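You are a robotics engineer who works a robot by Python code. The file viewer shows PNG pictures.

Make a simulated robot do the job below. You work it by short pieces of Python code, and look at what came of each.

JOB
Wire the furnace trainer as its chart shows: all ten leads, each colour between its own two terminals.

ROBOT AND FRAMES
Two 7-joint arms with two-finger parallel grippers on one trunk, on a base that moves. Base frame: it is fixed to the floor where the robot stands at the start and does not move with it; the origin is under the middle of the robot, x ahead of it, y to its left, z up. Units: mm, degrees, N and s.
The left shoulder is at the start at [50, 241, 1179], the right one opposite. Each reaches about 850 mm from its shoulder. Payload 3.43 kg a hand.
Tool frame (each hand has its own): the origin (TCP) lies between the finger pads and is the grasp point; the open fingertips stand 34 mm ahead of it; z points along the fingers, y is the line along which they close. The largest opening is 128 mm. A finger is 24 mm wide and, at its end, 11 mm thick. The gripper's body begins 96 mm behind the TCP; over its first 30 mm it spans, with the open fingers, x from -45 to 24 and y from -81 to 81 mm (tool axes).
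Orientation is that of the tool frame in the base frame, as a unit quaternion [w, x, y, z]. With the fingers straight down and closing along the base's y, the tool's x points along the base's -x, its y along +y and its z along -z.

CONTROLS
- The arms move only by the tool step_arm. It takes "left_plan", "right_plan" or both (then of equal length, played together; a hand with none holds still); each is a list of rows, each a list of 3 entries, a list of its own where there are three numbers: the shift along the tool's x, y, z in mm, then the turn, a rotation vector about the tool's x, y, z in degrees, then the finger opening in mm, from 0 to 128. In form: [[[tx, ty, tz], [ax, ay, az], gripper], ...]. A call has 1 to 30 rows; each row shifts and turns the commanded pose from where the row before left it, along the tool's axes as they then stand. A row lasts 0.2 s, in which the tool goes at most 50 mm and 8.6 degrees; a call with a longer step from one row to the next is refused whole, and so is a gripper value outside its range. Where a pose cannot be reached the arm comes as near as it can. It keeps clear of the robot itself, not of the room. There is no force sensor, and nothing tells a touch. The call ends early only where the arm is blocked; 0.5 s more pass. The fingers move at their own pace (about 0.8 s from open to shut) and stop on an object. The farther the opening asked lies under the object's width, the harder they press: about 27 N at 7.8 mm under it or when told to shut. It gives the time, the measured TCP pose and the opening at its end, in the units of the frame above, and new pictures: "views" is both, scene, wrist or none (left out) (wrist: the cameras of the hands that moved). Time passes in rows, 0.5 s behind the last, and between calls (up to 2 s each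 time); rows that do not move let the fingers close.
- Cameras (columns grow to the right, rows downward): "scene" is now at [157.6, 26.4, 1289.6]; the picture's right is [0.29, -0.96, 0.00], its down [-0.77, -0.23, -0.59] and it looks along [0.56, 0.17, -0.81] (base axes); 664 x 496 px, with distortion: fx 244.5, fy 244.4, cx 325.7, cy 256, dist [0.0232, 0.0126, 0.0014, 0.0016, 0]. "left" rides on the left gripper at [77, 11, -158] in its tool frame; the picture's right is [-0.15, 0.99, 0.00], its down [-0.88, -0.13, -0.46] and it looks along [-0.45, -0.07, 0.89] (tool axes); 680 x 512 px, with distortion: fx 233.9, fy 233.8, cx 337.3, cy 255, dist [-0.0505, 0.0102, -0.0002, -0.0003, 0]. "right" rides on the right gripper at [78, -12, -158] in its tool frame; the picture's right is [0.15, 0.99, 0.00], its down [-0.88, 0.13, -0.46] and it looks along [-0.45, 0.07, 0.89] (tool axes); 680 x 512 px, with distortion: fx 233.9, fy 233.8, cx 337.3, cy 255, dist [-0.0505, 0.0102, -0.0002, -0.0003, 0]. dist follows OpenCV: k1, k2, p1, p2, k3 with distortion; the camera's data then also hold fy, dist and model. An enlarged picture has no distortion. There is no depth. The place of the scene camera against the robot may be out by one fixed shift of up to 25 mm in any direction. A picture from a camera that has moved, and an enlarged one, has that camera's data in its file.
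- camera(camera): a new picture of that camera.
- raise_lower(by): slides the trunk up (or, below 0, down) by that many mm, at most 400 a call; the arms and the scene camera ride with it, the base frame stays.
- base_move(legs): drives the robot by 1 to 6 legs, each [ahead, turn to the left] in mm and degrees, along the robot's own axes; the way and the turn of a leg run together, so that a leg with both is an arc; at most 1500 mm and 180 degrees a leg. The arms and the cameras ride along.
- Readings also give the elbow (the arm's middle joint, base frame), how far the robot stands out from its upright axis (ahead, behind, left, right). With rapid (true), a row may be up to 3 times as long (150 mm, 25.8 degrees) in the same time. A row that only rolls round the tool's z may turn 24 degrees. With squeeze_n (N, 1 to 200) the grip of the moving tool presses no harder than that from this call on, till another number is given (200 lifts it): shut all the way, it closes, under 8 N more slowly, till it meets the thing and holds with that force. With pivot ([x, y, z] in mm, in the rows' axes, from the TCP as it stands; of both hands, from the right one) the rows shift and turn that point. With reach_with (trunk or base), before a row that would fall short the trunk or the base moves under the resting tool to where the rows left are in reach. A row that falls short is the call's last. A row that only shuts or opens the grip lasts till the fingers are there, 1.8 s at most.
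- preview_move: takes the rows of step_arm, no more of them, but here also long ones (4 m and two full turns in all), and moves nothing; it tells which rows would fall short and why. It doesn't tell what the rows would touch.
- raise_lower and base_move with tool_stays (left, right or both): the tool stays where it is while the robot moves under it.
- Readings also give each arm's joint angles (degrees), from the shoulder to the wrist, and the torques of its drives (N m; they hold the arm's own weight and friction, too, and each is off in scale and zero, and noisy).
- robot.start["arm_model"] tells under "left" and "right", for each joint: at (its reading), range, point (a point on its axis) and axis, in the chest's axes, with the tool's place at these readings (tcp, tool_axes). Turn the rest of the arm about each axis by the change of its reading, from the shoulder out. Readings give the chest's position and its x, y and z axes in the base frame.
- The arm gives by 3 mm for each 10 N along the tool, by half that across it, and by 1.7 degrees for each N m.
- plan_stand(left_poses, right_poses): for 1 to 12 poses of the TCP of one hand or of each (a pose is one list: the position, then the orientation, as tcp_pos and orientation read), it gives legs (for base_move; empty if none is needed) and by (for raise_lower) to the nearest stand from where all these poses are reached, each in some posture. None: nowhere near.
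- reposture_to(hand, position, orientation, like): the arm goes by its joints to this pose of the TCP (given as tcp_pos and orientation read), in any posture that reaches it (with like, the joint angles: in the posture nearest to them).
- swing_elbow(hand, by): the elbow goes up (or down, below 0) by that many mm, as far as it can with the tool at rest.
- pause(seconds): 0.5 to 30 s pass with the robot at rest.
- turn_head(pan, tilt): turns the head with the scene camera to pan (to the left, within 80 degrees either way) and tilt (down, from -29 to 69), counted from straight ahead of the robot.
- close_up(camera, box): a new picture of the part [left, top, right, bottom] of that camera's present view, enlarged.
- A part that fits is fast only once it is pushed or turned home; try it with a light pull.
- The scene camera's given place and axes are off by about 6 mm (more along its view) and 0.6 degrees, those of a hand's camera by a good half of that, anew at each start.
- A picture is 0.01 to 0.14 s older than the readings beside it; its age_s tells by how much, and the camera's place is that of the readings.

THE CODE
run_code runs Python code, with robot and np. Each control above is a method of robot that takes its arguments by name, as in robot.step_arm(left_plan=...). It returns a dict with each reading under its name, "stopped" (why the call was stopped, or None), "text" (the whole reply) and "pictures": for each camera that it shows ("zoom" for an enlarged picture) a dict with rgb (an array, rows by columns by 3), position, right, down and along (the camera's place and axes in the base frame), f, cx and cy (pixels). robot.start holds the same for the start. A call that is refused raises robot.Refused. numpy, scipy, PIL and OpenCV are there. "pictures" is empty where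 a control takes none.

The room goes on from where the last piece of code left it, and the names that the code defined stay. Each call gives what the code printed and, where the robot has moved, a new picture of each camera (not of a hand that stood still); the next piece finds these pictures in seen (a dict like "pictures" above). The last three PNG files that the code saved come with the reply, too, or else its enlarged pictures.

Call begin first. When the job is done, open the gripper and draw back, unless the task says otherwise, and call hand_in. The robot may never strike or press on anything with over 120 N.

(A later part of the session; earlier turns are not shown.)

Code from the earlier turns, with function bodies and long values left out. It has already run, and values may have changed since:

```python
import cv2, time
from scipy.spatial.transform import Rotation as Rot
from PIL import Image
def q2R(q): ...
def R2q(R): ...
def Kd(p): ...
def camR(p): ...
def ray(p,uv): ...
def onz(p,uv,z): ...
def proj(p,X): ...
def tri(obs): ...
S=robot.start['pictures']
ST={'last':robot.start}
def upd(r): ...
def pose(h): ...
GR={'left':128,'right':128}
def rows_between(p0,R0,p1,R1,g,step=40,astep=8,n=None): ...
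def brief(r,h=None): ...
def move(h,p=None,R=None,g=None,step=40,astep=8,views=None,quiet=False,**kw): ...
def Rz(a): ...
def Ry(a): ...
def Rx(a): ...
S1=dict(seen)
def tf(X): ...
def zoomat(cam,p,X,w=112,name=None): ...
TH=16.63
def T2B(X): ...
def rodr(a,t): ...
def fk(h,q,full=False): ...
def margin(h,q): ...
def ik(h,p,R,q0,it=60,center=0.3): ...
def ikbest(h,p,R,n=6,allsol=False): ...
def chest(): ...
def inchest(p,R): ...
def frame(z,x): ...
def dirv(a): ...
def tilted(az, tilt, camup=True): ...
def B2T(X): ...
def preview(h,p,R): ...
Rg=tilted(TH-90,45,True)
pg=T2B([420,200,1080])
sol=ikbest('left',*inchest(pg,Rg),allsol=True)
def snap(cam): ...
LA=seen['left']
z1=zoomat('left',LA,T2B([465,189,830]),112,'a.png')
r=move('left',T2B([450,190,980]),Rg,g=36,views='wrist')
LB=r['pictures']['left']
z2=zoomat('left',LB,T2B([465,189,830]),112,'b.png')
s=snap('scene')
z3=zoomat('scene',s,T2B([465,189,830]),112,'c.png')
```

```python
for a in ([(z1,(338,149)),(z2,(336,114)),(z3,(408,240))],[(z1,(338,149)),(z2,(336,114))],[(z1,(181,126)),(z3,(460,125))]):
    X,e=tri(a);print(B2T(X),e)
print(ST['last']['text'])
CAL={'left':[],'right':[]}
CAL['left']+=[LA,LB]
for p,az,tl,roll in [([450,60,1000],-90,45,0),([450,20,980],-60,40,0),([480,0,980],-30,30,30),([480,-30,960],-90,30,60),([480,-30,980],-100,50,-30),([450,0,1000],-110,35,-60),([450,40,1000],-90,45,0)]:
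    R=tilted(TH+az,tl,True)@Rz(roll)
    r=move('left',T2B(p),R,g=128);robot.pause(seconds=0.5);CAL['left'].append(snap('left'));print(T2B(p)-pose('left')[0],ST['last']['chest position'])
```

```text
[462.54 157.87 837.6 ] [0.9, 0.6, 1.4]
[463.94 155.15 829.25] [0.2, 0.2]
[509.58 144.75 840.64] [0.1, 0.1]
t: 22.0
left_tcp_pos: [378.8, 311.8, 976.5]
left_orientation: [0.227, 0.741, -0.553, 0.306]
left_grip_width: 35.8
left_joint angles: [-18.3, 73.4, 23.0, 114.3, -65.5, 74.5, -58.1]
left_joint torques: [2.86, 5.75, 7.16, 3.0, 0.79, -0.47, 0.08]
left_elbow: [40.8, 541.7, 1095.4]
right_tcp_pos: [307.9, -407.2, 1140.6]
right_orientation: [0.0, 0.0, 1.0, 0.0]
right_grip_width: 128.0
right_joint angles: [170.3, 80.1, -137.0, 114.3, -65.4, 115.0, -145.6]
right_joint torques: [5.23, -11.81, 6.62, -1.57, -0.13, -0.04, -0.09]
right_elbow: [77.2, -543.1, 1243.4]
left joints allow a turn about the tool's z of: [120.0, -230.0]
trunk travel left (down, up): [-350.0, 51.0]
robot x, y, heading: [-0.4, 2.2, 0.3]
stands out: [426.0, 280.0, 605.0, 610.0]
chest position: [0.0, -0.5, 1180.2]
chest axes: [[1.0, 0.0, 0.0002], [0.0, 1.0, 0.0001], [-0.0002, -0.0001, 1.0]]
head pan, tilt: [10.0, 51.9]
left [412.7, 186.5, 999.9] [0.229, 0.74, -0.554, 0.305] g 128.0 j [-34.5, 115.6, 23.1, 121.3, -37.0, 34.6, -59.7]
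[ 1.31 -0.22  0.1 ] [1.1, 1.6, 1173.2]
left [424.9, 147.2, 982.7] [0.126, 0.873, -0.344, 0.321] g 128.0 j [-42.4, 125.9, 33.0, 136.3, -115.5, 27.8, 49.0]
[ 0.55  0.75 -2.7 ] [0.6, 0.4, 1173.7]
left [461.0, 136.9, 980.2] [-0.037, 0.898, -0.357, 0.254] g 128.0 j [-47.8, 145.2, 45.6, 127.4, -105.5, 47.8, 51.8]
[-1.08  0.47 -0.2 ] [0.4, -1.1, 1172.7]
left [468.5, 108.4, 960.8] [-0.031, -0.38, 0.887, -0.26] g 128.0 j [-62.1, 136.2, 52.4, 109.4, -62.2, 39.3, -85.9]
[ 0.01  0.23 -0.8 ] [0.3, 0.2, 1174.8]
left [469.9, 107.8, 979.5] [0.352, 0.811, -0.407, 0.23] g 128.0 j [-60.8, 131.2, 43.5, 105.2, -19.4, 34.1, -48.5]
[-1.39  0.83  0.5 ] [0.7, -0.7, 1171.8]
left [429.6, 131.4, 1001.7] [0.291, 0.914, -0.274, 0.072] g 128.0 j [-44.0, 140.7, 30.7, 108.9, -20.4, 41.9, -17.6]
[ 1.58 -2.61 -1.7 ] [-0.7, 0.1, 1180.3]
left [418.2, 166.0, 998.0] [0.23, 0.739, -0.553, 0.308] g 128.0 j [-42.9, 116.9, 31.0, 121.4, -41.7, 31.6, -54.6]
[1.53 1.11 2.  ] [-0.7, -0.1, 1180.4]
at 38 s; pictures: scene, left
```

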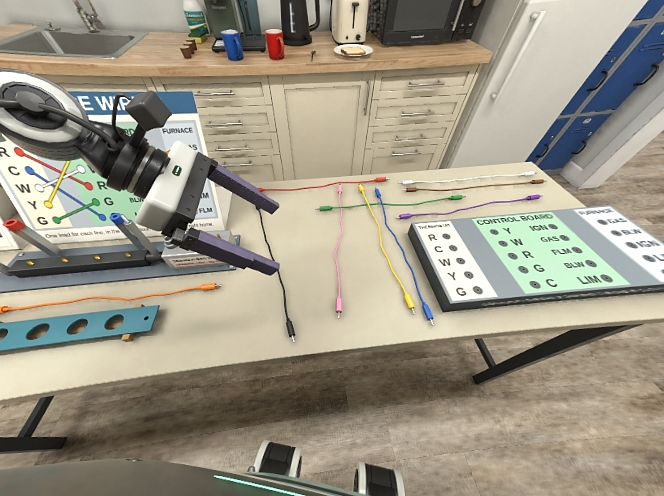

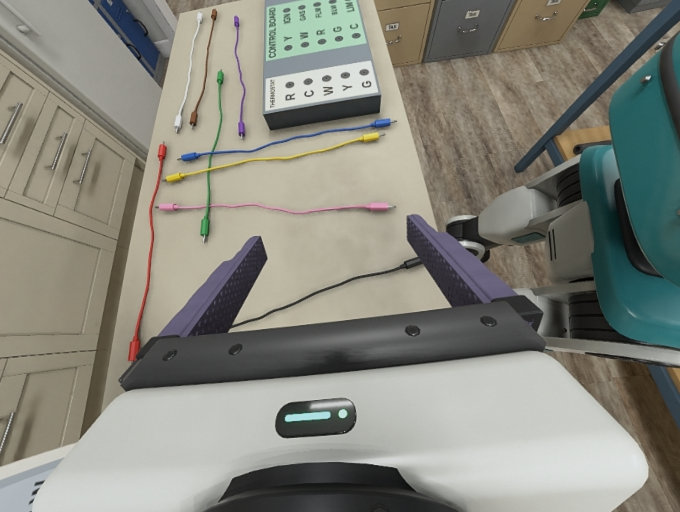

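```python
from scipy.sparse import lil_matrix
sift=cv2.SIFT_create(4000,contrastThreshold=0.015)
def undist(p,uv):
    K,d=Kd(p);return cv2.undistortPointsIter(np.array(uv,float).reshape(-1,1,2),K,d,None,None,(3,30,1e-9))[:,0,:]
def feats(p,hand=True):
    g=cv2.cvtColor(p['rgb'],cv2.COLOR_RGB2GRAY);g2=cv2.resize(g,None,fx=2,fy=2,interpolation=cv2.INTER_CUBIC)
    m=np.full(g2.shape,255,np.uint8)
    if hand:
        poly=np.array([(0,512),(30,480),(110,370),(150,310),(250,205),(280,205),(280,300),(395,300),(395,205),(425,205),(545,290),(560,350),(655,460),(655,512)])*2
        cv2.fillPoly(m,[poly.astype(np.int32)],0)
    k,d=sift.detectAndCompute(g2,m)
    uv=np.array([(np.array(x.pt)+0.5)/2-0.5 for x in k]);return uv,d
def tracks(P,hand=True,thr=12):
    F=[feats(p,hand) for p in P];N=[undist(p,f[0]) for p,f in zip(P,F)]
    par={}
    def find(a):
        while par.setdefault(a,a)!=a: a=par[a]
        return a
    bf=cv2.BFMatcher()
    for i in range(len(P)):
        for j in range(i+1,len(P)):
            ms=[a for a,b in bf.knnMatch(F[i][1],F[j][1],k=2) if a.distance<0.7*b.distance]
            Ri,Rj=camR(P[i]),camR(P[j]);b=np.array(P[j]['position'])-P[i]['position']
            for a in ms:
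                vi=Ri@np.r_[N[i][a.queryIdx],1];vj=Rj@np.r_[N[j][a.trainIdx],1];n=np.cross(b,vi);n/=np.linalg.norm(n)
                if abs(n@vj)/np.linalg.norm(vj)<0.06: par[find((i,a.queryIdx))]=find((j,a.trainIdx))
    G={}
    for k in list(par): G.setdefault(find(k),[]).append(k)
    out=[]
    for g in G.values():
        if len(g)<3 or len({a for a,b in g})<len(g): continue
        X,e=tri([(P[a],F[a][0][b]) for a,b in g]);dist=np.linalg.norm(X-P[g[0][0]]['position'])
        if 150<dist<2500 and max(e)<dist*0.025 and all((X-P[a]['position'])@P[a]['along']>50 for a,b in g): out.append((X,[(a,N[a][b]) for a,b in g]))
    return out
def handeye(P,T,sp=1.0,sa=0.12):
    n=len(P);R0=np.array([camR(p) for p in P]);c0=np.array([p['position'] for p in P])
    ci=np.array([a for X,o in T for a,b in o]);pi=np.array([k for k,(X,o) in enumerate(T) for _ in o]);ob=np.array([b for X,o in T for a,b in o])
    def res(x):
        he=x[:6];d=x[6:6+6*n].reshape(n,6);X=x[6+6*n:].reshape(-1,3)
        R=R0@Rot.from_rotvec(np.radians(d[:,3:]+he[3:])).as_matrix();c=c0+np.einsum('nij,nj->ni',R0,d[:,:3]+he[:3])
        Xc=np.einsum('nji,nj->ni',R[ci],X[pi]-c[ci]);e=((Xc[:,:2]/Xc[:,2:]-ob)*234/0.4)
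        nn=np.linalg.norm(e,axis=1,keepdims=True)+1e-9;e=e*np.sqrt(4*np.log1p(nn**2/4))/nn
        return np.r_[e.ravel(),(d/[sp,sp,sp,sa,sa,sa]).ravel(),he/[3,3,3,.4,.4,.4]]
    x=np.r_[np.zeros(6+6*n),np.array([X for X,o in T]).ravel()]
    Sp=lil_matrix((2*len(ci)+6*n+6,len(x)),dtype=int)
    for k in range(len(ci)):
        Sp[2*k:2*k+2,:6]=1;Sp[2*k:2*k+2,6+6*ci[k]:12+6*ci[k]]=1;Sp[2*k:2*k+2,6+6*n+3*pi[k]:9+6*n+3*pi[k]]=1
    for k in range(6*n): Sp[2*len(ci)+k,6+k]=1
    for k in range(6): Sp[2*len(ci)+6*n+k,k]=1
    from scipy.optimize._numdiff import approx_derivative,group_columns
    import scipy.sparse as sps, scipy.sparse.linalg as spl
    grp=group_columns(Sp);lam=1e-3
    for it in range(25):
        f=res(x);J=approx_derivative(res,x,method='2-point',abs_step=1e-5,sparsity=(Sp,grp));H=(J.T@J).tocsc();g=J.T@f
        for _ in range(8):
            dx=spl.spsolve(H+lam*sps.diags(H.diagonal()+1e-6).tocsc(),-g)
            if (res(x+dx)**2).sum()<(f**2).sum(): x=x+dx;lam/=10;break
            lam*=10
    f=res(x);print('obs',len(ci),'med px',np.median(np.abs(f[:2*len(ci)]))*0.4)
    return x[:6],x[6:6+6*n].reshape(n,6),x[6+6*n:].reshape(-1,3)
t0=time.time();TL=tracks(CAL['left']);print(len(TL))
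he,d,X=handeye(CAL['left'],TL);print(he);print(d);print(time.time()-t0)
print('floor z',np.median(X[np.abs(X[:,2])<40,2]),(np.abs(X[:,2])<40).sum());print(np.sort(X[(X[:,2]>800)&(X[:,2]<880),2]))
```

```text
719
obs 2787 med px 0.08580994267440492
[ 0.75 -1.74 -2.94 -0.15  0.45 -0.04]
[[-0.33  0.36  0.19  0.11  0.03 -0.05]
 [-0.17 -0.34 -0.15 -0.    0.04  0.05]
 [-0.24 -0.24 -0.02 -0.03 -0.05 -0.05]
 [-0.    0.15  0.38 -0.01 -0.    0.03]
 [ 0.25  0.13 -0.42 -0.03 -0.04 -0.09]
 [ 0.33 -0.13  0.13 -0.03 -0.01  0.06]
 [ 0.13 -0.08  0.25  0.05  0.01 -0.02]
 [-0.38 -0.03 -0.46  0.    0.04  0.01]
 [ 0.49 -0.03 -0.24 -0.07  0.03  0.05]]
27.281922340393066
floor z 2.5228451585250715 298
[806.19 807.41 811.33 812.17 812.88 812.98 814.05 815.16 815.33 816.82 817.27 817.36 817.67 817.86 817.87 817.95 818.09 818.14 818.66 819.18 819.35 819.55
 819.65 820.07 820.48 820.5  820.61 820.67 820.71 820.83 821.64 821.82 821.82 821.89 821.96 822.03 822.27 822.29 822.57 822.79 822.8  823.09 823.11 823.12
 823.19 823.31 823.37 823.5  823.59 823.7  823.78 823.88 823.95 824.02 824.04 824.06 824.15 824.49 824.53 824.53 824.53 824.65 824.82 825.04 825.27 825.3
 826.04 826.12 826.46 826.5  826.5  826.56 826.89 826.92 826.94 827.07 827.28 827.38 827.41 827.51 827.71 827.92 827.95 828.05 828.11 828.39 828.4  828.57
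 828.67 828.8  828.86 829.28 829.34 829.39 829.69 829.74 829.91 829.95 830.14 830.29 830.34 830.36 830.48 830.49 830.51 830.52 830.6  830.73 830.79 830.93
 831.18 831.32 831.35 831.48 831.58 831.63 831.83 832.78 832.98 834.28 834.74 835.35 835.68 836.6  841.42 844.02 846.63 848.21 849.29 850.27 851.19 851.76
 852.41 852.74 853.24 854.07 854.49 854.55 854.6  854.8  854.91 855.23 855.44 855.51 855.73 855.78 856.06 856.37 856.38 856.42 856.46 856.54 856.61 856.69
 856.96 857.07 857.28 857.3  857.31 857.53 857.63 857.75 857.88 857.98 857.99 858.02 858.03 858.15 858.16 858.23 858.3  858.33 858.36 858.41 858.41 858.42
 858.47 858.61 858.68 858.7  858.74 858.77 858.82 858.83 858.91 859.   859.01 859.02 859.08 859.11 859.11 859.19 859.21 859.21 859.22 859.23 859.25 859.29
 859.31 859.32 859.34 859.34 859.36 859.48 859.55 859.59 859.59 859.63 859.63 859.66 859.67 859.68 859.73 859.73 859.83 859.83 859.97 860.01 860.03 860.06
 860.13 860.22 860.3  860.45 860.51 860.81 860.91 860.93 860.93 860.96 860.97 860.97 861.12 861.13 861.19 861.2  861.47 861.56 861.7  861.74 861.85 861.85
 861.91 862.06 862.12 862.14 863.03 863.36 863.67 863.96 864.34 864.41 864.44 864.44 864.59 864.81 864.83 865.01 865.4  865.88 865.89 866.03 866.29 867.02
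 867.27 868.82 868.91 868.91 869.67 869.77 870.53 871.92 876.32 877.58]
at 38 s; pictures: none, as the robot has not moved
```

```python
HE={'left':he.copy()}
def fix(p,cam):
    if p.get('fixed') or cam not in HE: return p
    q=dict(p);R=camR(p);h=HE[cam];q['position']=np.array(p['position'])+R@h[:3]
    R=R@Rot.from_rotvec(np.radians(h[3:])).as_matrix();q['right'],q['down'],q['along']=R.T;q['fixed']=True;return q
XL=X.copy()
r=move('left',T2B([430,170,1040]),Rg)
Rr=tilted(TH+90,45,True);pr=T2B([400,-400,1100])
sol=ikbest('right',*inchest(pr,Rr),allsol=True);print(sol[:3])
r=upd(robot.reposture_to(hand='right',position=pr.tolist(),orientation=R2q(Rr),like=[float(x) for x in sol[0][1]]));brief(r,'right')
```

```text
left [364.0, 285.0, 1040.6] [0.23, 0.741, -0.551, 0.308] g 128.0 j [-17.6, 76.6, 31.9, 120.7, -60.9, 77.2, -47.2]
[(15.838571653632513, array([101.88,  52.09, -92.99,  64.53, -40.55,  99.16, -86.53])), (15.569523041671204, array([101.24,  52.1 , -91.84,  64.53, -41.14,  99.43, -86.22])), (12.048529463588608, array([  93.46,   51.63,  -77.89,   64.44,  131.83, -102.95,   97.36]))]
right [498.3, -268.8, 1099.3] [-0.308, 0.552, 0.74, 0.229] g 128.0 j [99.8, 52.0, -89.9, 64.3, -42.2, 99.9, -85.9]
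at 42 s; pictures: scene, right, left
```

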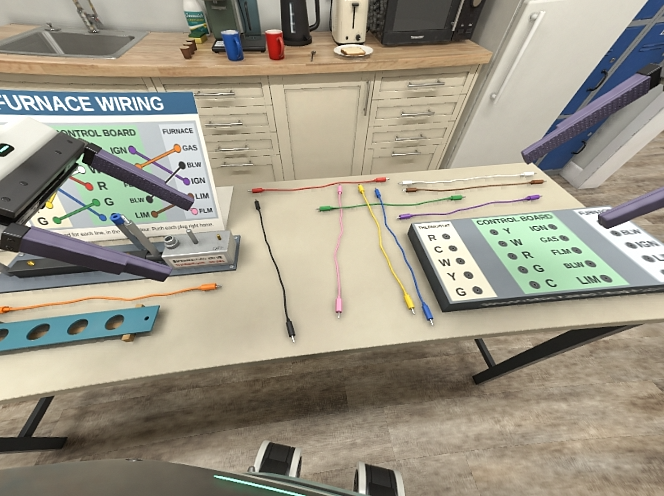

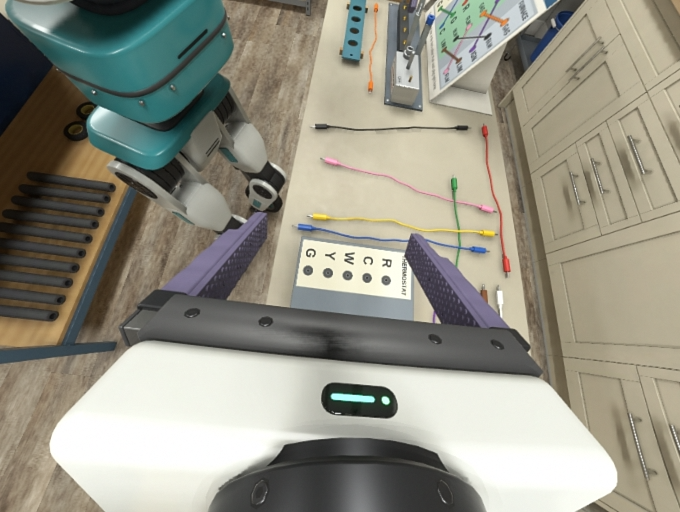

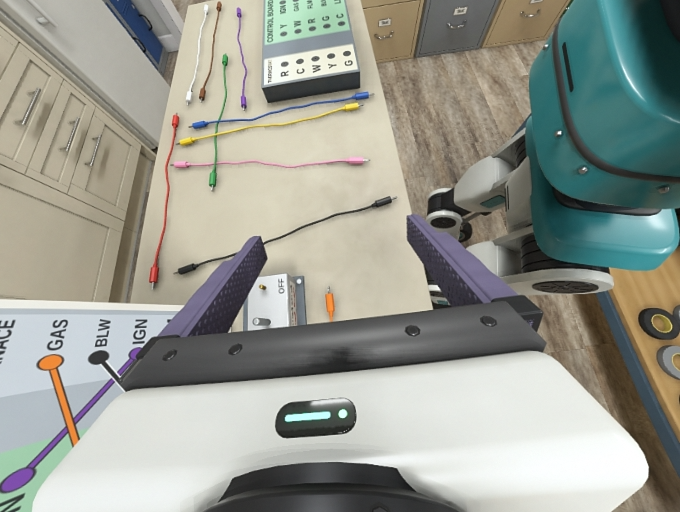

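```python
CAL['right']=[seen['right']]
for p,az,tl,roll in [([450,-380,1000],90,45,0),([450,-330,980],60,40,0),([480,-300,980],30,30,-30),([480,-270,960],90,30,-60),([480,-270,980],100,50,30),([430,-300,1000],110,35,60),([400,-300,1050],110,55,20),([420,-350,1060],90,45,0)]:
    R=tilted(TH+az,tl,True)@Rz(roll)
    r=move('right',T2B(p),R,g=128,quiet=True);robot.pause(seconds=0.5);CAL['right'].append(snap('right'));print(T2B(p)-pose('right')[0],ST['last']['right_joint angles'])
TR_=tracks(CAL['right']);print(len(TR_))
he,d,XR=handeye(CAL['right'],TR_);print(he);print(d);HE['right']=he.copy();X=XR
print('floor z',np.median(X[np.abs(X[:,2])<40,2]),(np.abs(X[:,2])<40).sum());print(np.percentile(X[(X[:,2]>845)&(X[:,2]<875),2],[25,50,75]))
Image.fromarray(CAL['right'][-2]['rgb']).save('a.png')
```

```text
[-0.07  0.48  1.2 ] [88.6, 42.5, -90.3, 54.0, -45.2, 92.7, -94.8]
[-0.18 -0.61 -1.2 ] [91.9, 57.4, -95.9, 93.0, -59.4, 57.0, -50.8]
[1.18 0.52 1.1 ] [101.4, 48.6, -104.9, 102.5, -87.8, 52.3, -22.7]
[ 1.19  0.26 -2.2 ] [87.2, 33.4, -89.6, 69.6, -62.6, 79.1, -134.1]
[-0.71 -2.44  1.4 ] [84.9, 27.9, -91.4, 48.7, -41.7, 90.4, -67.8]
[-1.13  0.61 -0.6 ] [96.7, 36.1, -99.5, 67.0, -48.1, 91.2, -37.1]
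[ 0.03  2.42 -1.5 ] [88.4, 40.3, -86.0, 62.8, -37.6, 102.8, -76.8]
[1.1  0.54 0.9 ] [92.2, 50.0, -85.1, 71.5, -46.2, 91.2, -82.0]
564
obs 2094 med px 0.10145403311480772
[-1.21 -0.67 -4.61 -0.24  0.26  0.17]
[[ 0.5   0.55  0.64  0.04 -0.05  0.06]
 [-0.09 -0.2  -0.62 -0.03  0.    0.01]
 [ 0.07 -0.47 -0.12  0.    0.03  0.01]
 [ 0.01 -0.74 -0.29  0.07 -0.04 -0.07]
 [ 0.1  -0.71 -0.11  0.02  0.    0.03]
 [ 0.89  1.18  0.13  0.   -0.02 -0.07]
 [-0.56 -0.07 -1.25 -0.05  0.05  0.04]
 [-1.18  0.32  0.57  0.    0.08 -0.03]
 [ 0.12  0.06  0.54 -0.07 -0.04  0.03]]
floor z 7.03590876006468 159
[858.23 858.76 866.68]
at 58 s; pictures: scene, right, a.png
```

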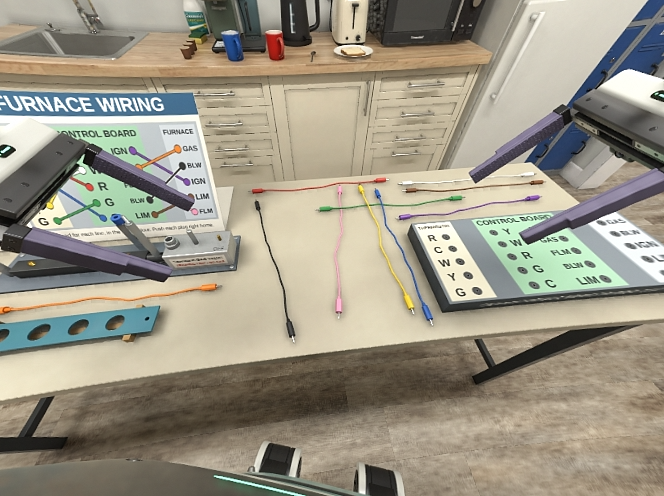

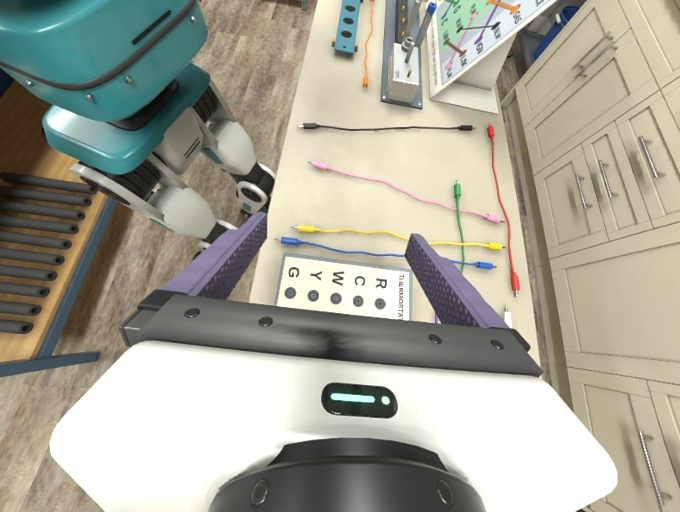

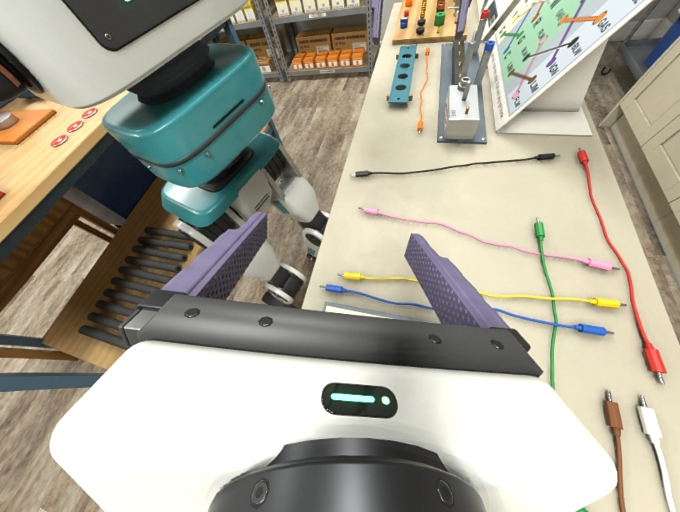

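```python
Ra=fix(CAL['right'][-1],'right');Rb=fix(CAL['right'][-2],'right');R0_=fix(CAL['right'][0],'right');La=fix(CAL['left'][-1],'left')
print('foot',B2T(onz(Ra,(99,357),0)),B2T(onz(R0_,(114,346),0)),B2T(onz(La,(519,168),0)))
for z in(750,850,900): print(z,B2T(onz(Rb,(0,232),z)),B2T(onz(Rb,(108,135),z)))
print('cabinet',B2T(onz(La,(395,66),0)),B2T(onz(La,(560,38),0)))
Xa=np.array([B2T(x) for x in np.vstack([XL,XR])]);m=(Xa[:,0]<0)&(Xa[:,2]>60);print(Xa[m].round(0))
print(ST['last']['stands out'])
Image.fromarray(CAL['left'][4]['rgb']).save('a.png');Image.fromarray(CAL['left'][7]['rgb']).save('b.png');Image.fromarray(CAL['right'][4]['rgb']).save('c.png')
```

```text
foot [-541.91 -651.05    0.  ] [-550.97 -650.94    0.  ] [-574.13 -662.24    0.  ]
750 [-912.67 -252.87  750.  ] [-830.59  264.79  750.  ]
850 [-616.69 -280.5   850.  ] [-552.51  124.22  850.  ]
900 [-468.7  -294.31  900.  ] [-413.48   53.94  900.  ]
cabinet [  -52.77 -1643.94     0.  ] [-1240.24 -1681.38     0.  ]
[[   -7.  -165.   673.]
 [  -23. -1604.   269.]
 [ -216. -1550.    65.]
 [ -123. -1484.   361.]
 [ -398. -1486.   248.]
 [ -479. -1618.   254.]
 [ -479. -1618.   254.]
 [  -20.  -140.   758.]
 [ -172. -1540.   235.]
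 [  -47.  -190.   732.]
 [ -697.  -797.   103.]
 [  -15.  -170.   655.]
 [ -567.  -718.   254.]
 [ -605.  -660.   147.]
 [ -515.  -610.   354.]
 [ -515.  -610.   354.]
 [   -1.   -87.   705.]
 [ -591.  -631.   139.]
 [ -899. -1592.   199.]
 [ -583.  -706.    63.]
 [ -478. -1599.   274.]
 [ -725. -1611.   160.]
 [ -298.  -519.    78.]
 [ -595.  -399.   290.]
 [ -603.  -480.   125.]
 [  -11.  -182.   653.]
 [   -7.  -171.   657.]
 [ -591.   -90.   324.]
 [ -604.  -211.   312.]
 [  -36.  -149.   774.]
 [ -584.   -92.   330.]
 [  -20.  -127.   738.]
 [   -9.  -138.   781.]
 [   -6.  -189.   653.]
 [  -43.   135.    89.]]
[604.0, 280.0, 610.0, 527.0]
at 58 s; pictures: a.png, b.png, c.png
```

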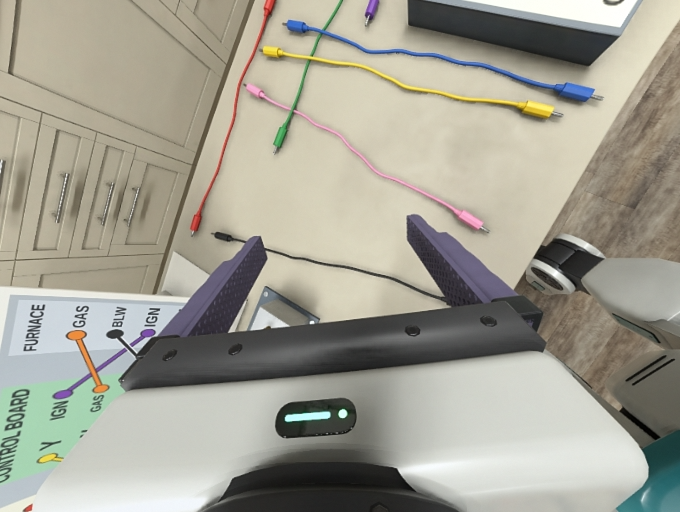

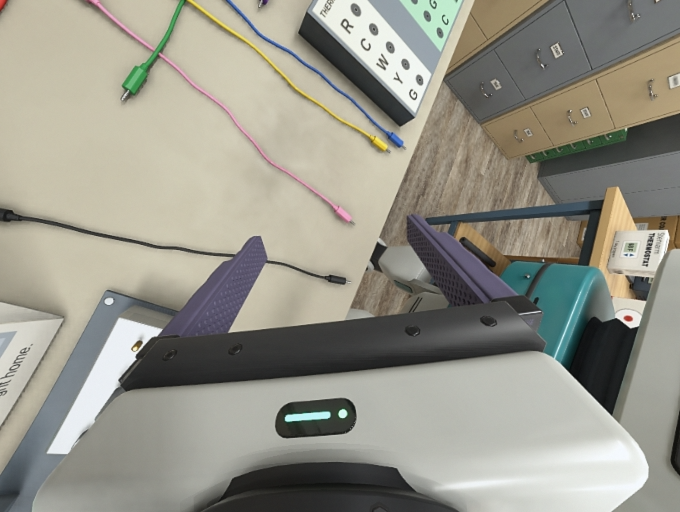

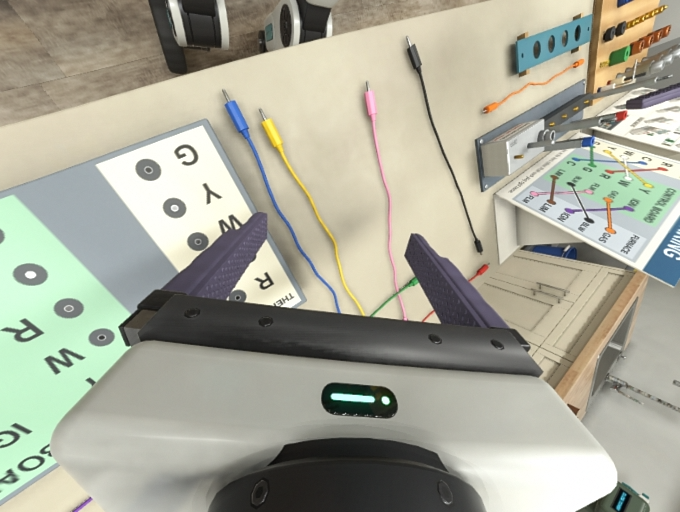

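```python
def err(h,p,R):
    p0,R0=pose(h);return np.array(p)-p0,np.degrees(Rot.from_matrix(R@R0.T).as_rotvec())
def goto(h,p,R=None,g=None,tol=0.8,n=3,step=40,astep=8,quiet=False,**kw):
    R=pose(h)[1] if R is None else R;p=np.array(p,float)
    r=move(h,p,R,g,step=step,astep=astep,quiet=True,**kw)
    for i in range(n):
        e,a=err(h,p,R)
        if r['stopped'] or np.linalg.norm(e)>12 or (np.linalg.norm(e)<tol and np.linalg.norm(a)<0.5): break
        r=move(h,p,R,quiet=True)
    e,a=err(h,p,R)
    if not quiet or np.linalg.norm(e)>3: print(h,'err',e,a,'g',r[h+'_grip_width'],'j',r[h+'_joint angles'])
    if np.linalg.norm(e)>3: print([l for l in r['text'].split('\n') if 'reach' in l or 'block' in l or 'short' in l])
    return r
_snap=snap
def snap(cam): return fix(_snap(cam),cam)
_zoomat=zoomat
def zoomat(cam,p,X,w=112,name=None): return fix(_zoomat(cam,p,X,w,name),cam)
ZT=824.0
zz=fix(z2,'left')
tip=onz(zz,(336,114),ZT+6.5);rear=onz(zz,(357,322),ZT+6.5);print(B2T(tip),B2T(rear),np.linalg.norm(tip-rear))
zz1=fix(z1,'left');print(B2T(onz(zz1,(338,149),ZT+6.5)),B2T(onz(zz1,(351,307),ZT+6.5)))
d=(tip-rear)/np.linalg.norm(tip-rear);az=np.degrees(np.arctan2(d[1],d[0]));print(az-TH)
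def pickpose(tip,az,tilt=45,camup=True,back=34,clear=1.0):
    R=tilted(az,tilt,camup);d=dirv(az);t=np.radians(tilt)
    c=np.array(tip)-d*back           # point of the plug's axis over the finger's lowest corner
    p=c-d*(34*np.sin(t)-12*np.cos(t));p[2]=ZT+clear+34*np.cos(t)+12*np.sin(t)
    return p,R
pp,Rp=pickpose(tip,az)
move('right',T2B([420,-420,1100]),Rr)
r=goto('left',pp+[0,0,100],Rp,g=34)
r=goto('left',pp+[0,0,35],Rp)
L=snap('left');z=zoomat('left',L,tip-d*30,130,'a.png')
s=snap('scene');z3=zoomat('scene',s,pp,220,'b.png')
```

```text
[460.27 155.32 830.5 ] [460.71 203.83 830.5 ] 48.50230549476191
[459.82 155.44 830.5 ] [460.1  203.62 830.5 ]
-90.52272662162656
right [523.6, -281.6, 1097.9] [-0.309, 0.553, 0.739, 0.227] g 128.0 j [96.1, 46.4, -83.7, 52.3, -47.0, 105.6, -89.3]
left err [0.41 0.16 1.43] [ 0.03  0.04 -0.37] g 34.3 j [-17.9, 71.7, 20.5, 110.2, -66.3, 75.3, -63.2]
left err [-0.19 -0.94  0.33] [ 0.01 -0.04  0.29] g 34.3 j [-15.7, 69.9, 9.0, 106.1, -68.8, 69.3, -70.7]
at 64 s; pictures: scene, right, left, a.png, b.png
```

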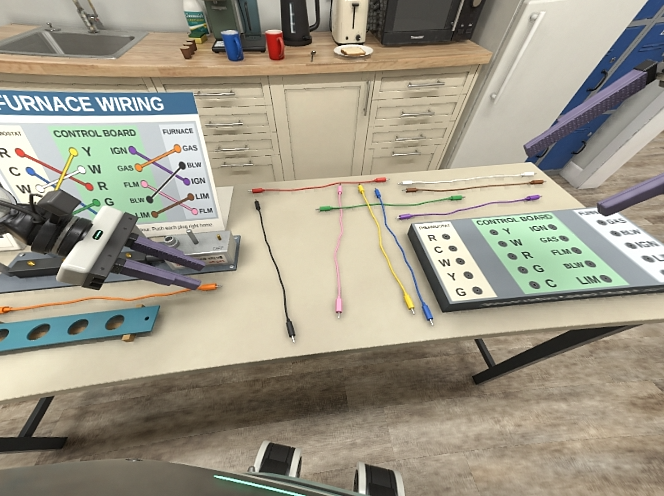

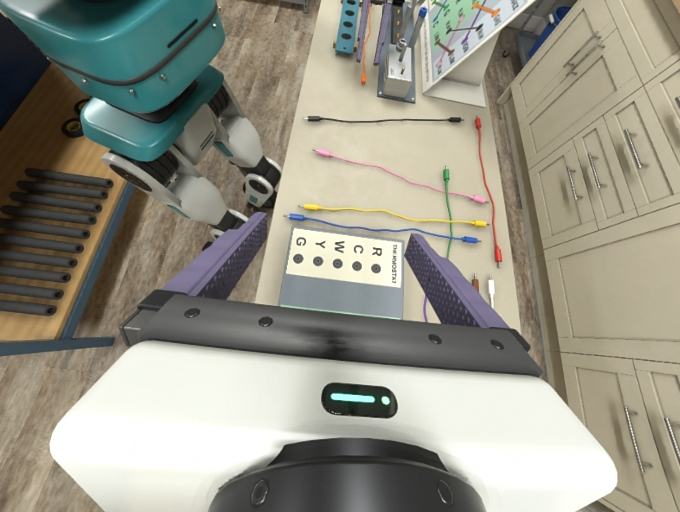

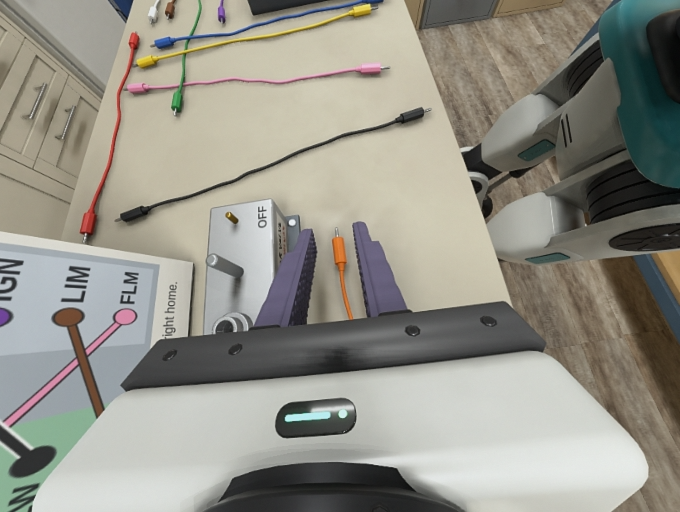

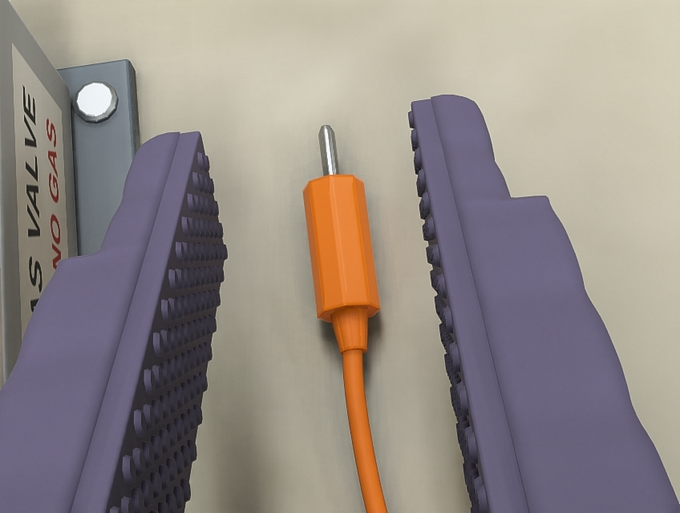

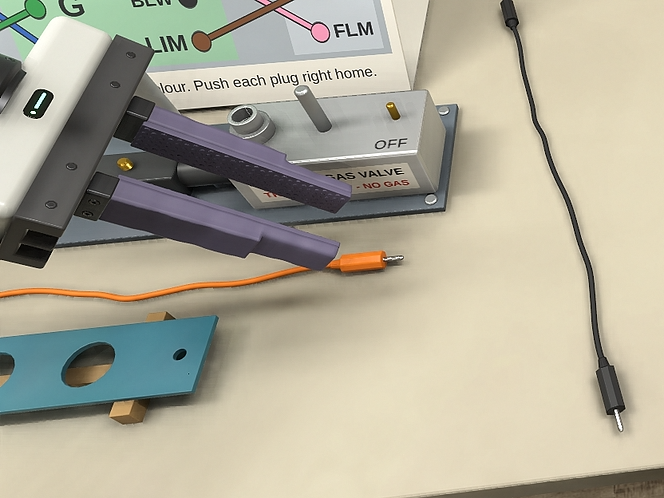

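```python
for n,uv in dict(tip=(326,125),rel=(353,350),rear=(348,312)).items(): print(n,B2T(onz(z,uv,ZT+6.5)))
print('front',B2T(onz(z,(332,176),ZT+13)))
print(tri([(z,(326,125)),(zz1,(338,149)),(zz,(336,114))]))
move('right',T2B([560,-250,1050]),tilted(TH+90,65,True))
Rc=snap('right');zr=zoomat('right',Rc,T2B([520,280,900]),220,'a.png')
```

```text
tip [460.67 155.51 830.5 ]
rel [461.08 204.07 830.5 ]
rear [461.1  196.26 830.5 ]
front [460.48 169.72 837.  ]
(array([396.83, 280.12, 828.71]), [0.4, 0.4, 0.0])
right [598.2, -99.6, 1055.6] [-0.419, 0.508, 0.684, 0.314] g 128.0 j [87.8, 8.4, -76.0, 5.7, -42.4, 106.9, -100.2]
at 66 s; pictures: scene, right, a.png
```

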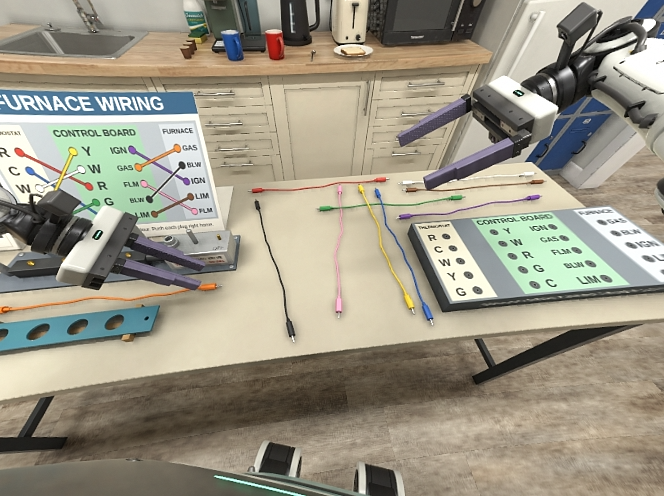

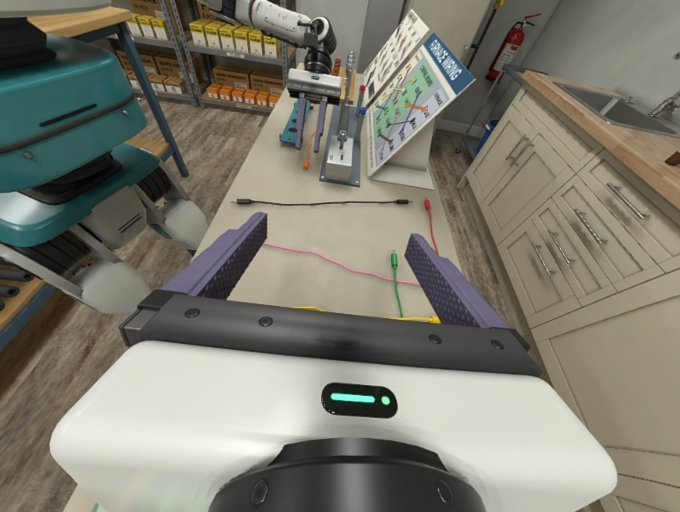

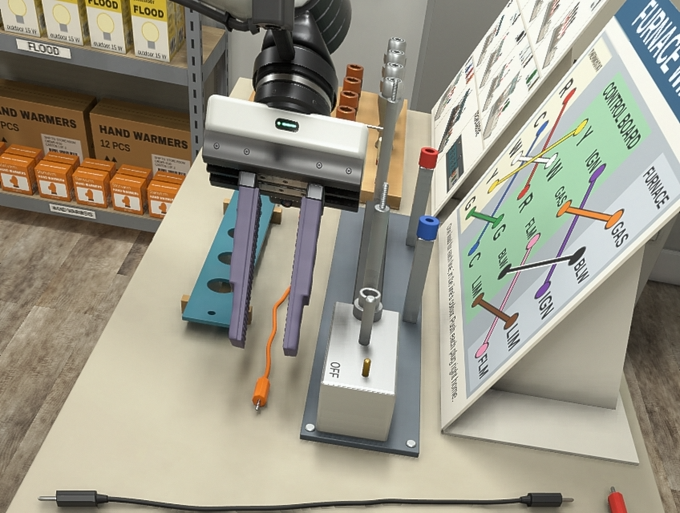

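```python
move('right',T2B([420,-400,1100]),Rr,quiet=True)
tip=onz(z,(326,125),ZT+6);pp,Rp=pickpose(tip,az+4,back=35)
pp=pp+(dirv(az+4)-dirv(az))*35
r=goto('left',pp+[0,0,8],Rp,g=30)
def nudge(h,dv,n=1,**kw):
    R=pose(h)[1];return upd(robot.step_arm(**{h+'_plan':[[[float(x) for x in R.T@np.array(dv,float)/n],[0,0,0],float(GR[h])]]*n},**kw))
for i in range(8):
    r=nudge('left',[0,0,-1.5]);print(i,B2T(r['left_tcp_pos']),pp[2],r['left_joint torques'])
L=snap('left');z=zoomat('left',L,tip-d*30,112,'a.png')
s=snap('scene');z3=zoomat('scene',s,tip-d*30,110,'b.png')
```

```text
left err [-0.67  0.47 -2.17] [-0.02  0.25  0.07] g 30.2 j [-20.0, 67.0, 9.4, 106.7, -72.4, 64.2, -69.9]
0 [459.62 205.45 864.8 ] 857.5269119345811 [3.0, 5.75, 6.66, 4.29, 0.86, -0.31, -0.01]
1 [461.41 205.13 864.2 ] 857.5269119345811 [2.95, 5.7, 6.76, 4.22, 0.84, -0.34, 0.0]
2 [460.77 204.07 861.4 ] 857.5269119345811 [2.83, 5.76, 6.85, 4.42, 0.88, -0.34, 0.0]
3 [459.9  205.68 858.9 ] 857.5269119345811 [3.15, 5.52, 6.94, 4.42, 0.85, -0.33, -0.01]
4 [460.02 206.07 857.9 ] 857.5269119345811 [2.85, 5.56, 6.71, 4.39, 0.88, -0.32, 0.0]
5 [461.12 204.17 856.  ] 857.5269119345811 [2.46, 5.7, 6.91, 4.95, 0.84, -0.33, 0.01]
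6 [460.33 203.99 856.1 ] 857.5269119345811 [3.46, 5.71, 6.58, 4.25, 0.89, -0.34, -0.03]
7 [460.69 205.87 853.2 ] 857.5269119345811 [3.11, 5.37, 6.72, 4.54, 0.88, -0.33, -0.02]
at 74 s; pictures: scene, right, left, a.png, b.png
```

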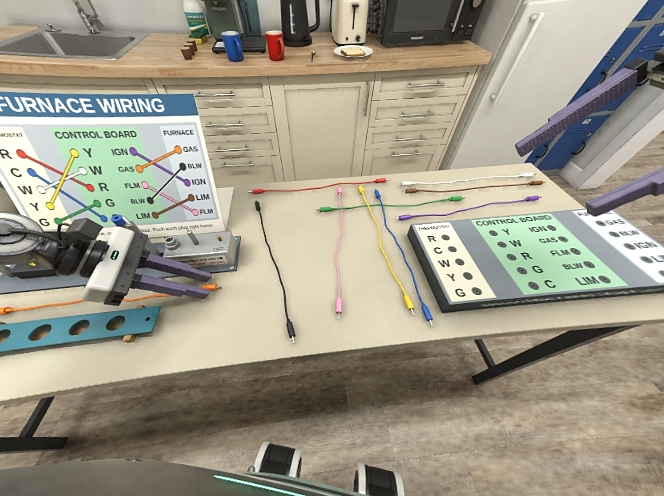

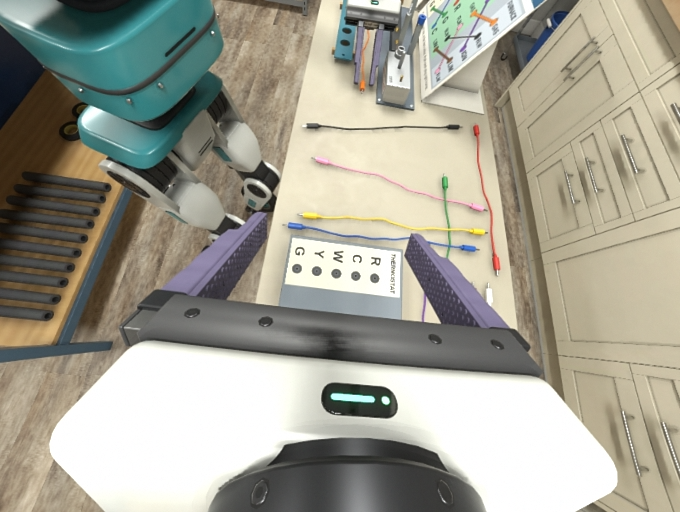

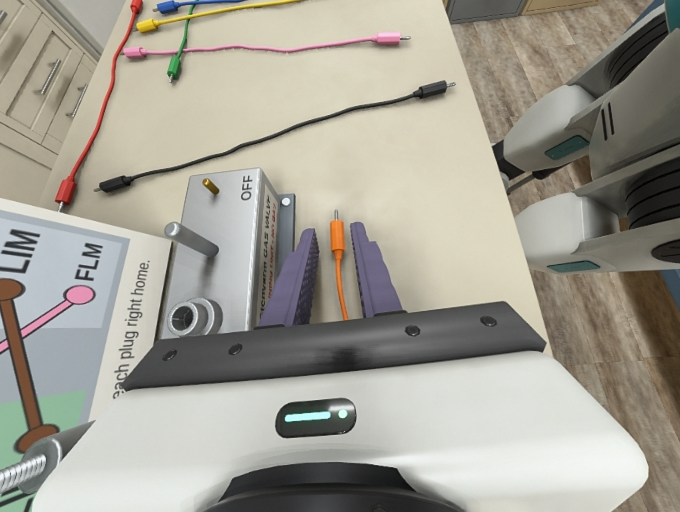

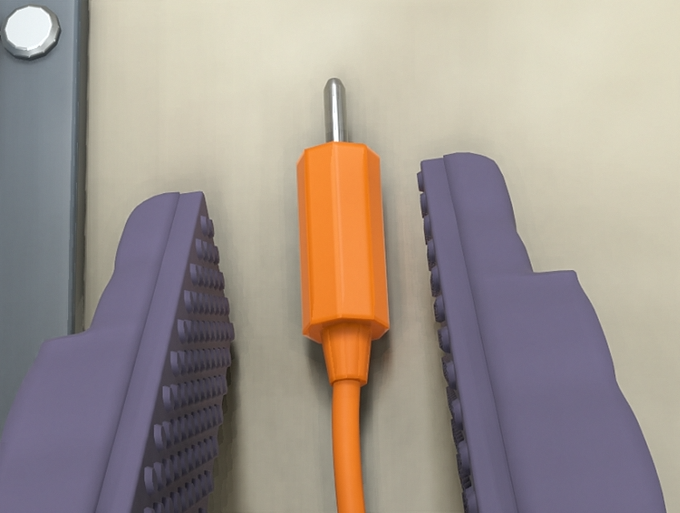

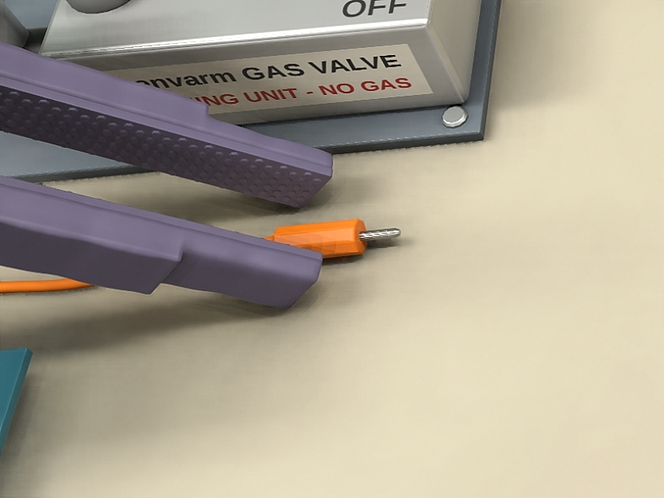

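```python
t0=np.array(r['left_joint torques'])
for i in range(8):
    r=nudge('left',[0,0,-1.0]);t=np.array(r['left_joint torques']);print(i,B2T(r['left_tcp_pos']),t-t0)
    if np.abs(t-t0)[4:6].max()>0.15: break
L=snap('left');z=zoomat('left',L,tip-d*30,112,'a.png')
s=snap('scene');z3=zoomat('scene',s,tip-d*30,110,'b.png')
```

```text
0 [460.93 206.32 853.7 ] [-0.38  0.25  0.07 -0.34  0.01  0.13  0.  ]
1 [460.93 206.32 853.7 ] [-0.26  0.14 -1.1  -0.96 -0.34  0.12 -0.08]
at 75 s; pictures: scene, a.png, b.png
```

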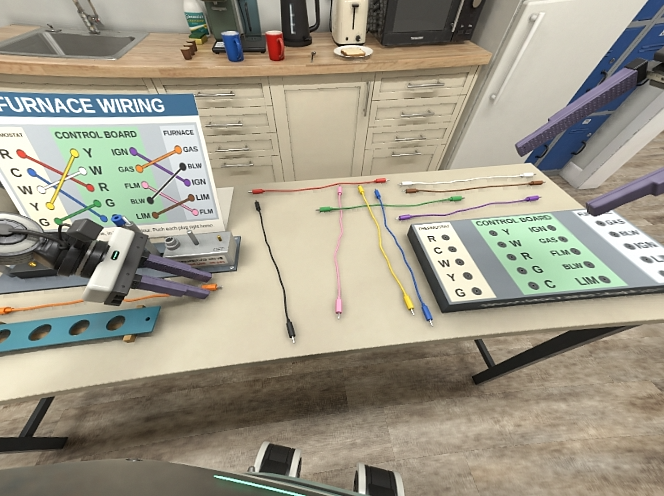

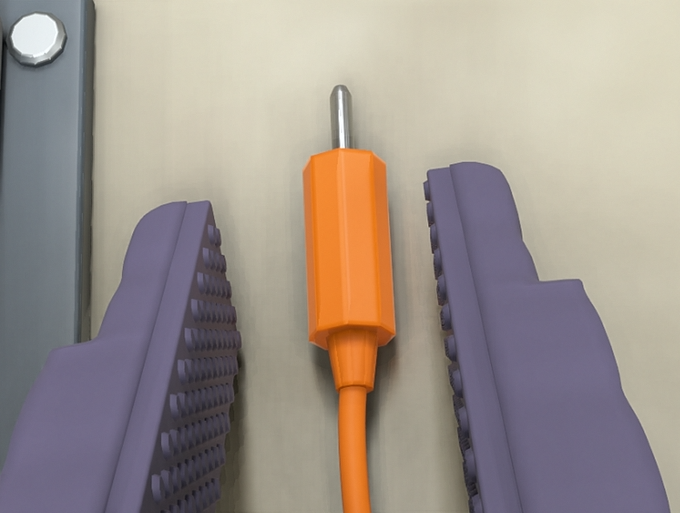

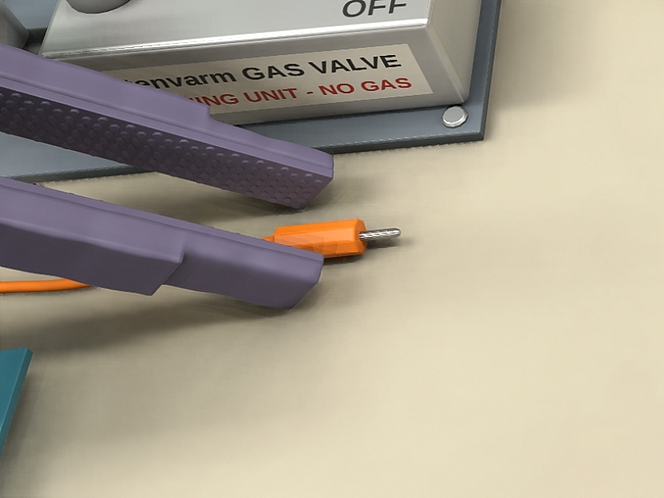

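```python
CAMT={}
def cam2tool(h,p):
    # tool pose that goes with a (fixed) picture
    Rct,cct=CAMT[h];R=camR(p)@Rct.T;return np.array(p['position'])-R@cct,R
for h in('left','right'):
    pass
for h in('left','right'):
    P=snap(h);p0,R0=pose(h);CAMT[h]=(R0.T@camR(P),R0.T@(P['position']-p0));print(h,CAMT[h])
def tray(h,P,uv):
    o,v=ray(P,uv);p0,R0=cam2tool(h,P);return R0.T@(o-p0),R0.T@v
for uv in[(208,202),(241,352),(428,170)]:
    o,v=tray('left',z,uv);print(o+v*(34-o[2])/v[2])
p0,R0=pose('left')
for uv in[(341,85),(352,332),(353,388)]:
    X=onz(z,uv,828);print(B2T(X),R0.T@(X-p0))
```

```text
left (array([[-0.14, -0.88, -0.46],
       [ 0.99, -0.13, -0.06],
       [-0.01, -0.46,  0.89]]), array([  78.68,   12.08, -158.03]))
right (array([[ 0.15, -0.88, -0.45],
       [ 0.99,  0.13,  0.07],
       [-0.01, -0.46,  0.89]]), array([  78.73,  -13.49, -162.89]))
[  8.89 -16.51  34.  ]
[-15.87 -16.05  34.  ]
[ 9.15 15.69 34.  ]
[460.03 155.39 828.  ] [17.5   4.35 54.12]
[460.07 195.73 828.  ] [-10.84   1.73  25.55]
[460.3  204.23 828.  ] [-16.81   0.96  19.54]
at 75 s; pictures: none, as the robot has not moved
```

```python
nudge('left',[0,0,2]);nudge('left',dirv(az+4)*3.2+R0[:,1]*2.2);r=nudge('left',[0,0,-0.5]);print(np.array(r['left_joint torques'])-t0)
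def grip(h,g,**kw):
    GR[h]=g;return upd(robot.step_arm(**{h+'_plan':[[[0,0,0],[0,0,0],float(g)]]},**kw))
r=grip('left',0);brief(r,'left');print(np.array(r['left_joint torques'])-t0)
def zbox(cam,box,name=None):
    z=robot.close_up(camera=cam,box=box)['pictures']['zoom']
    if name: Image.fromarray(z['rgb']).save(name)
    return fix(z,cam)
HB=[282,190,394,274]
za=zbox('left',HB,'a.png')
r=nudge('left',[0,0,60],3);brief(r,'left')
zb=zbox('left',HB,'b.png')
s=snap('scene');z3=zoomat('scene',s,tip-d*50+[0,0,50],160,'c.png')
```

```text
[-0.09  0.05 -0.6  -0.42 -0.13  0.1  -0.05]
left [382.2, 326.5, 851.4] [0.216, 0.756, -0.53, 0.317] g 11.9 j [-19.0, 65.9, 7.0, 105.9, -73.5, 63.2, -71.0]
[-0.04  0.52 -0.52 -0.42  0.13  0.19  0.  ]
left [383.2, 326.1, 913.7] [0.217, 0.756, -0.531, 0.315] g 11.9 j [-22.8, 69.9, 17.8, 110.6, -69.9, 67.3, -64.7]
at 78 s; pictures: scene, left, a.png, b.png, c.png
```

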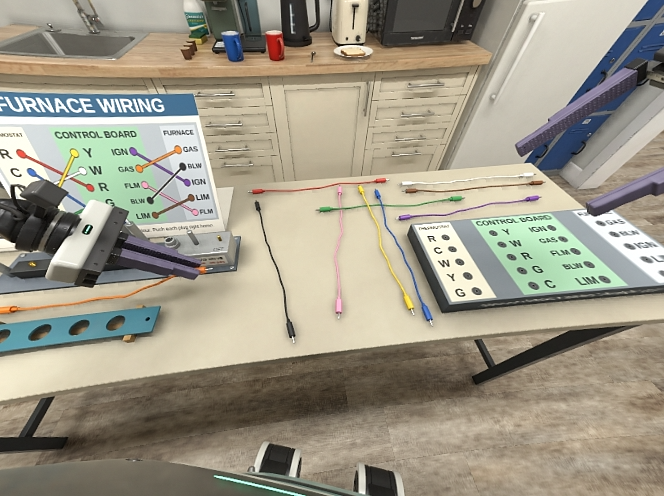

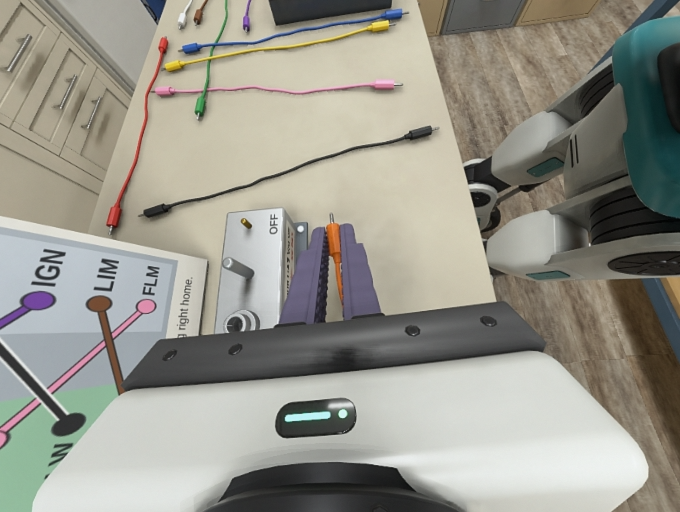

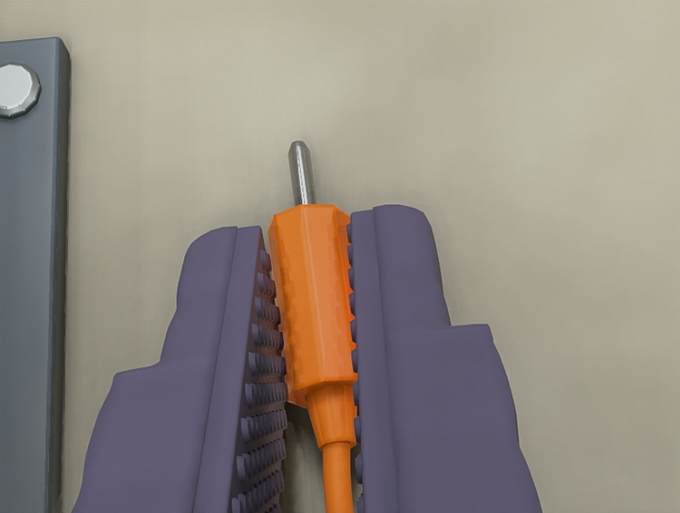

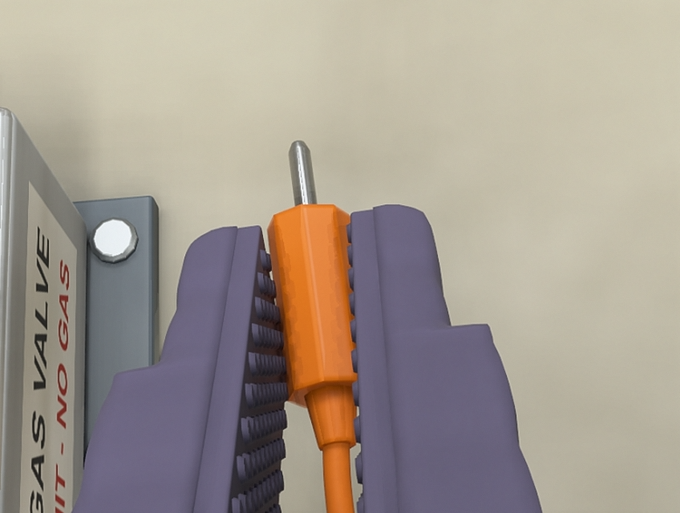

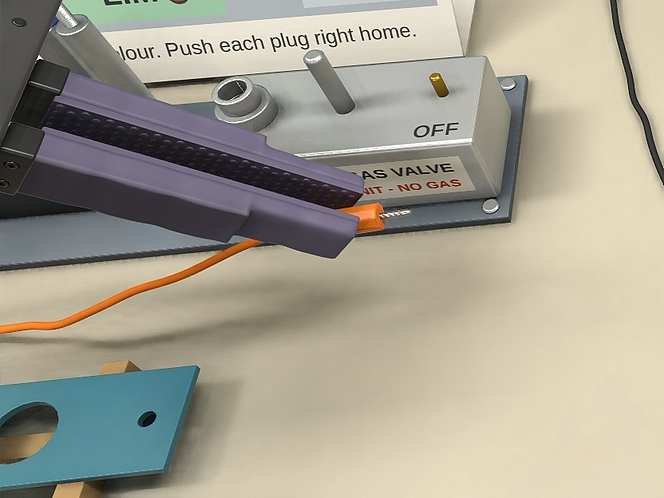

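```python
Rg=tilted(TH-90,45,True)
r=move('left',T2B([458,120,1000]),Rg,step=20)
r=move('left',T2B([455,0,1080]),Rg,step=20)
Image.fromarray(snap('scene')['rgb']).save('a.png');Image.fromarray(snap('right')['rgb']).save('b.png')
```

```text
left [404.0, 244.8, 1000.1] [0.231, 0.74, -0.551, 0.309] g 11.9 j [15.8, 75.0, -10.7, 118.4, -69.1, 68.2, -45.5]
left [437.1, 131.1, 1078.2] [0.229, 0.741, -0.552, 0.307] g 11.9 j [53.0, 50.3, -30.3, 118.0, -84.3, 82.9, -16.8]
at 82 s; pictures: scene, left, a.png, b.png
```

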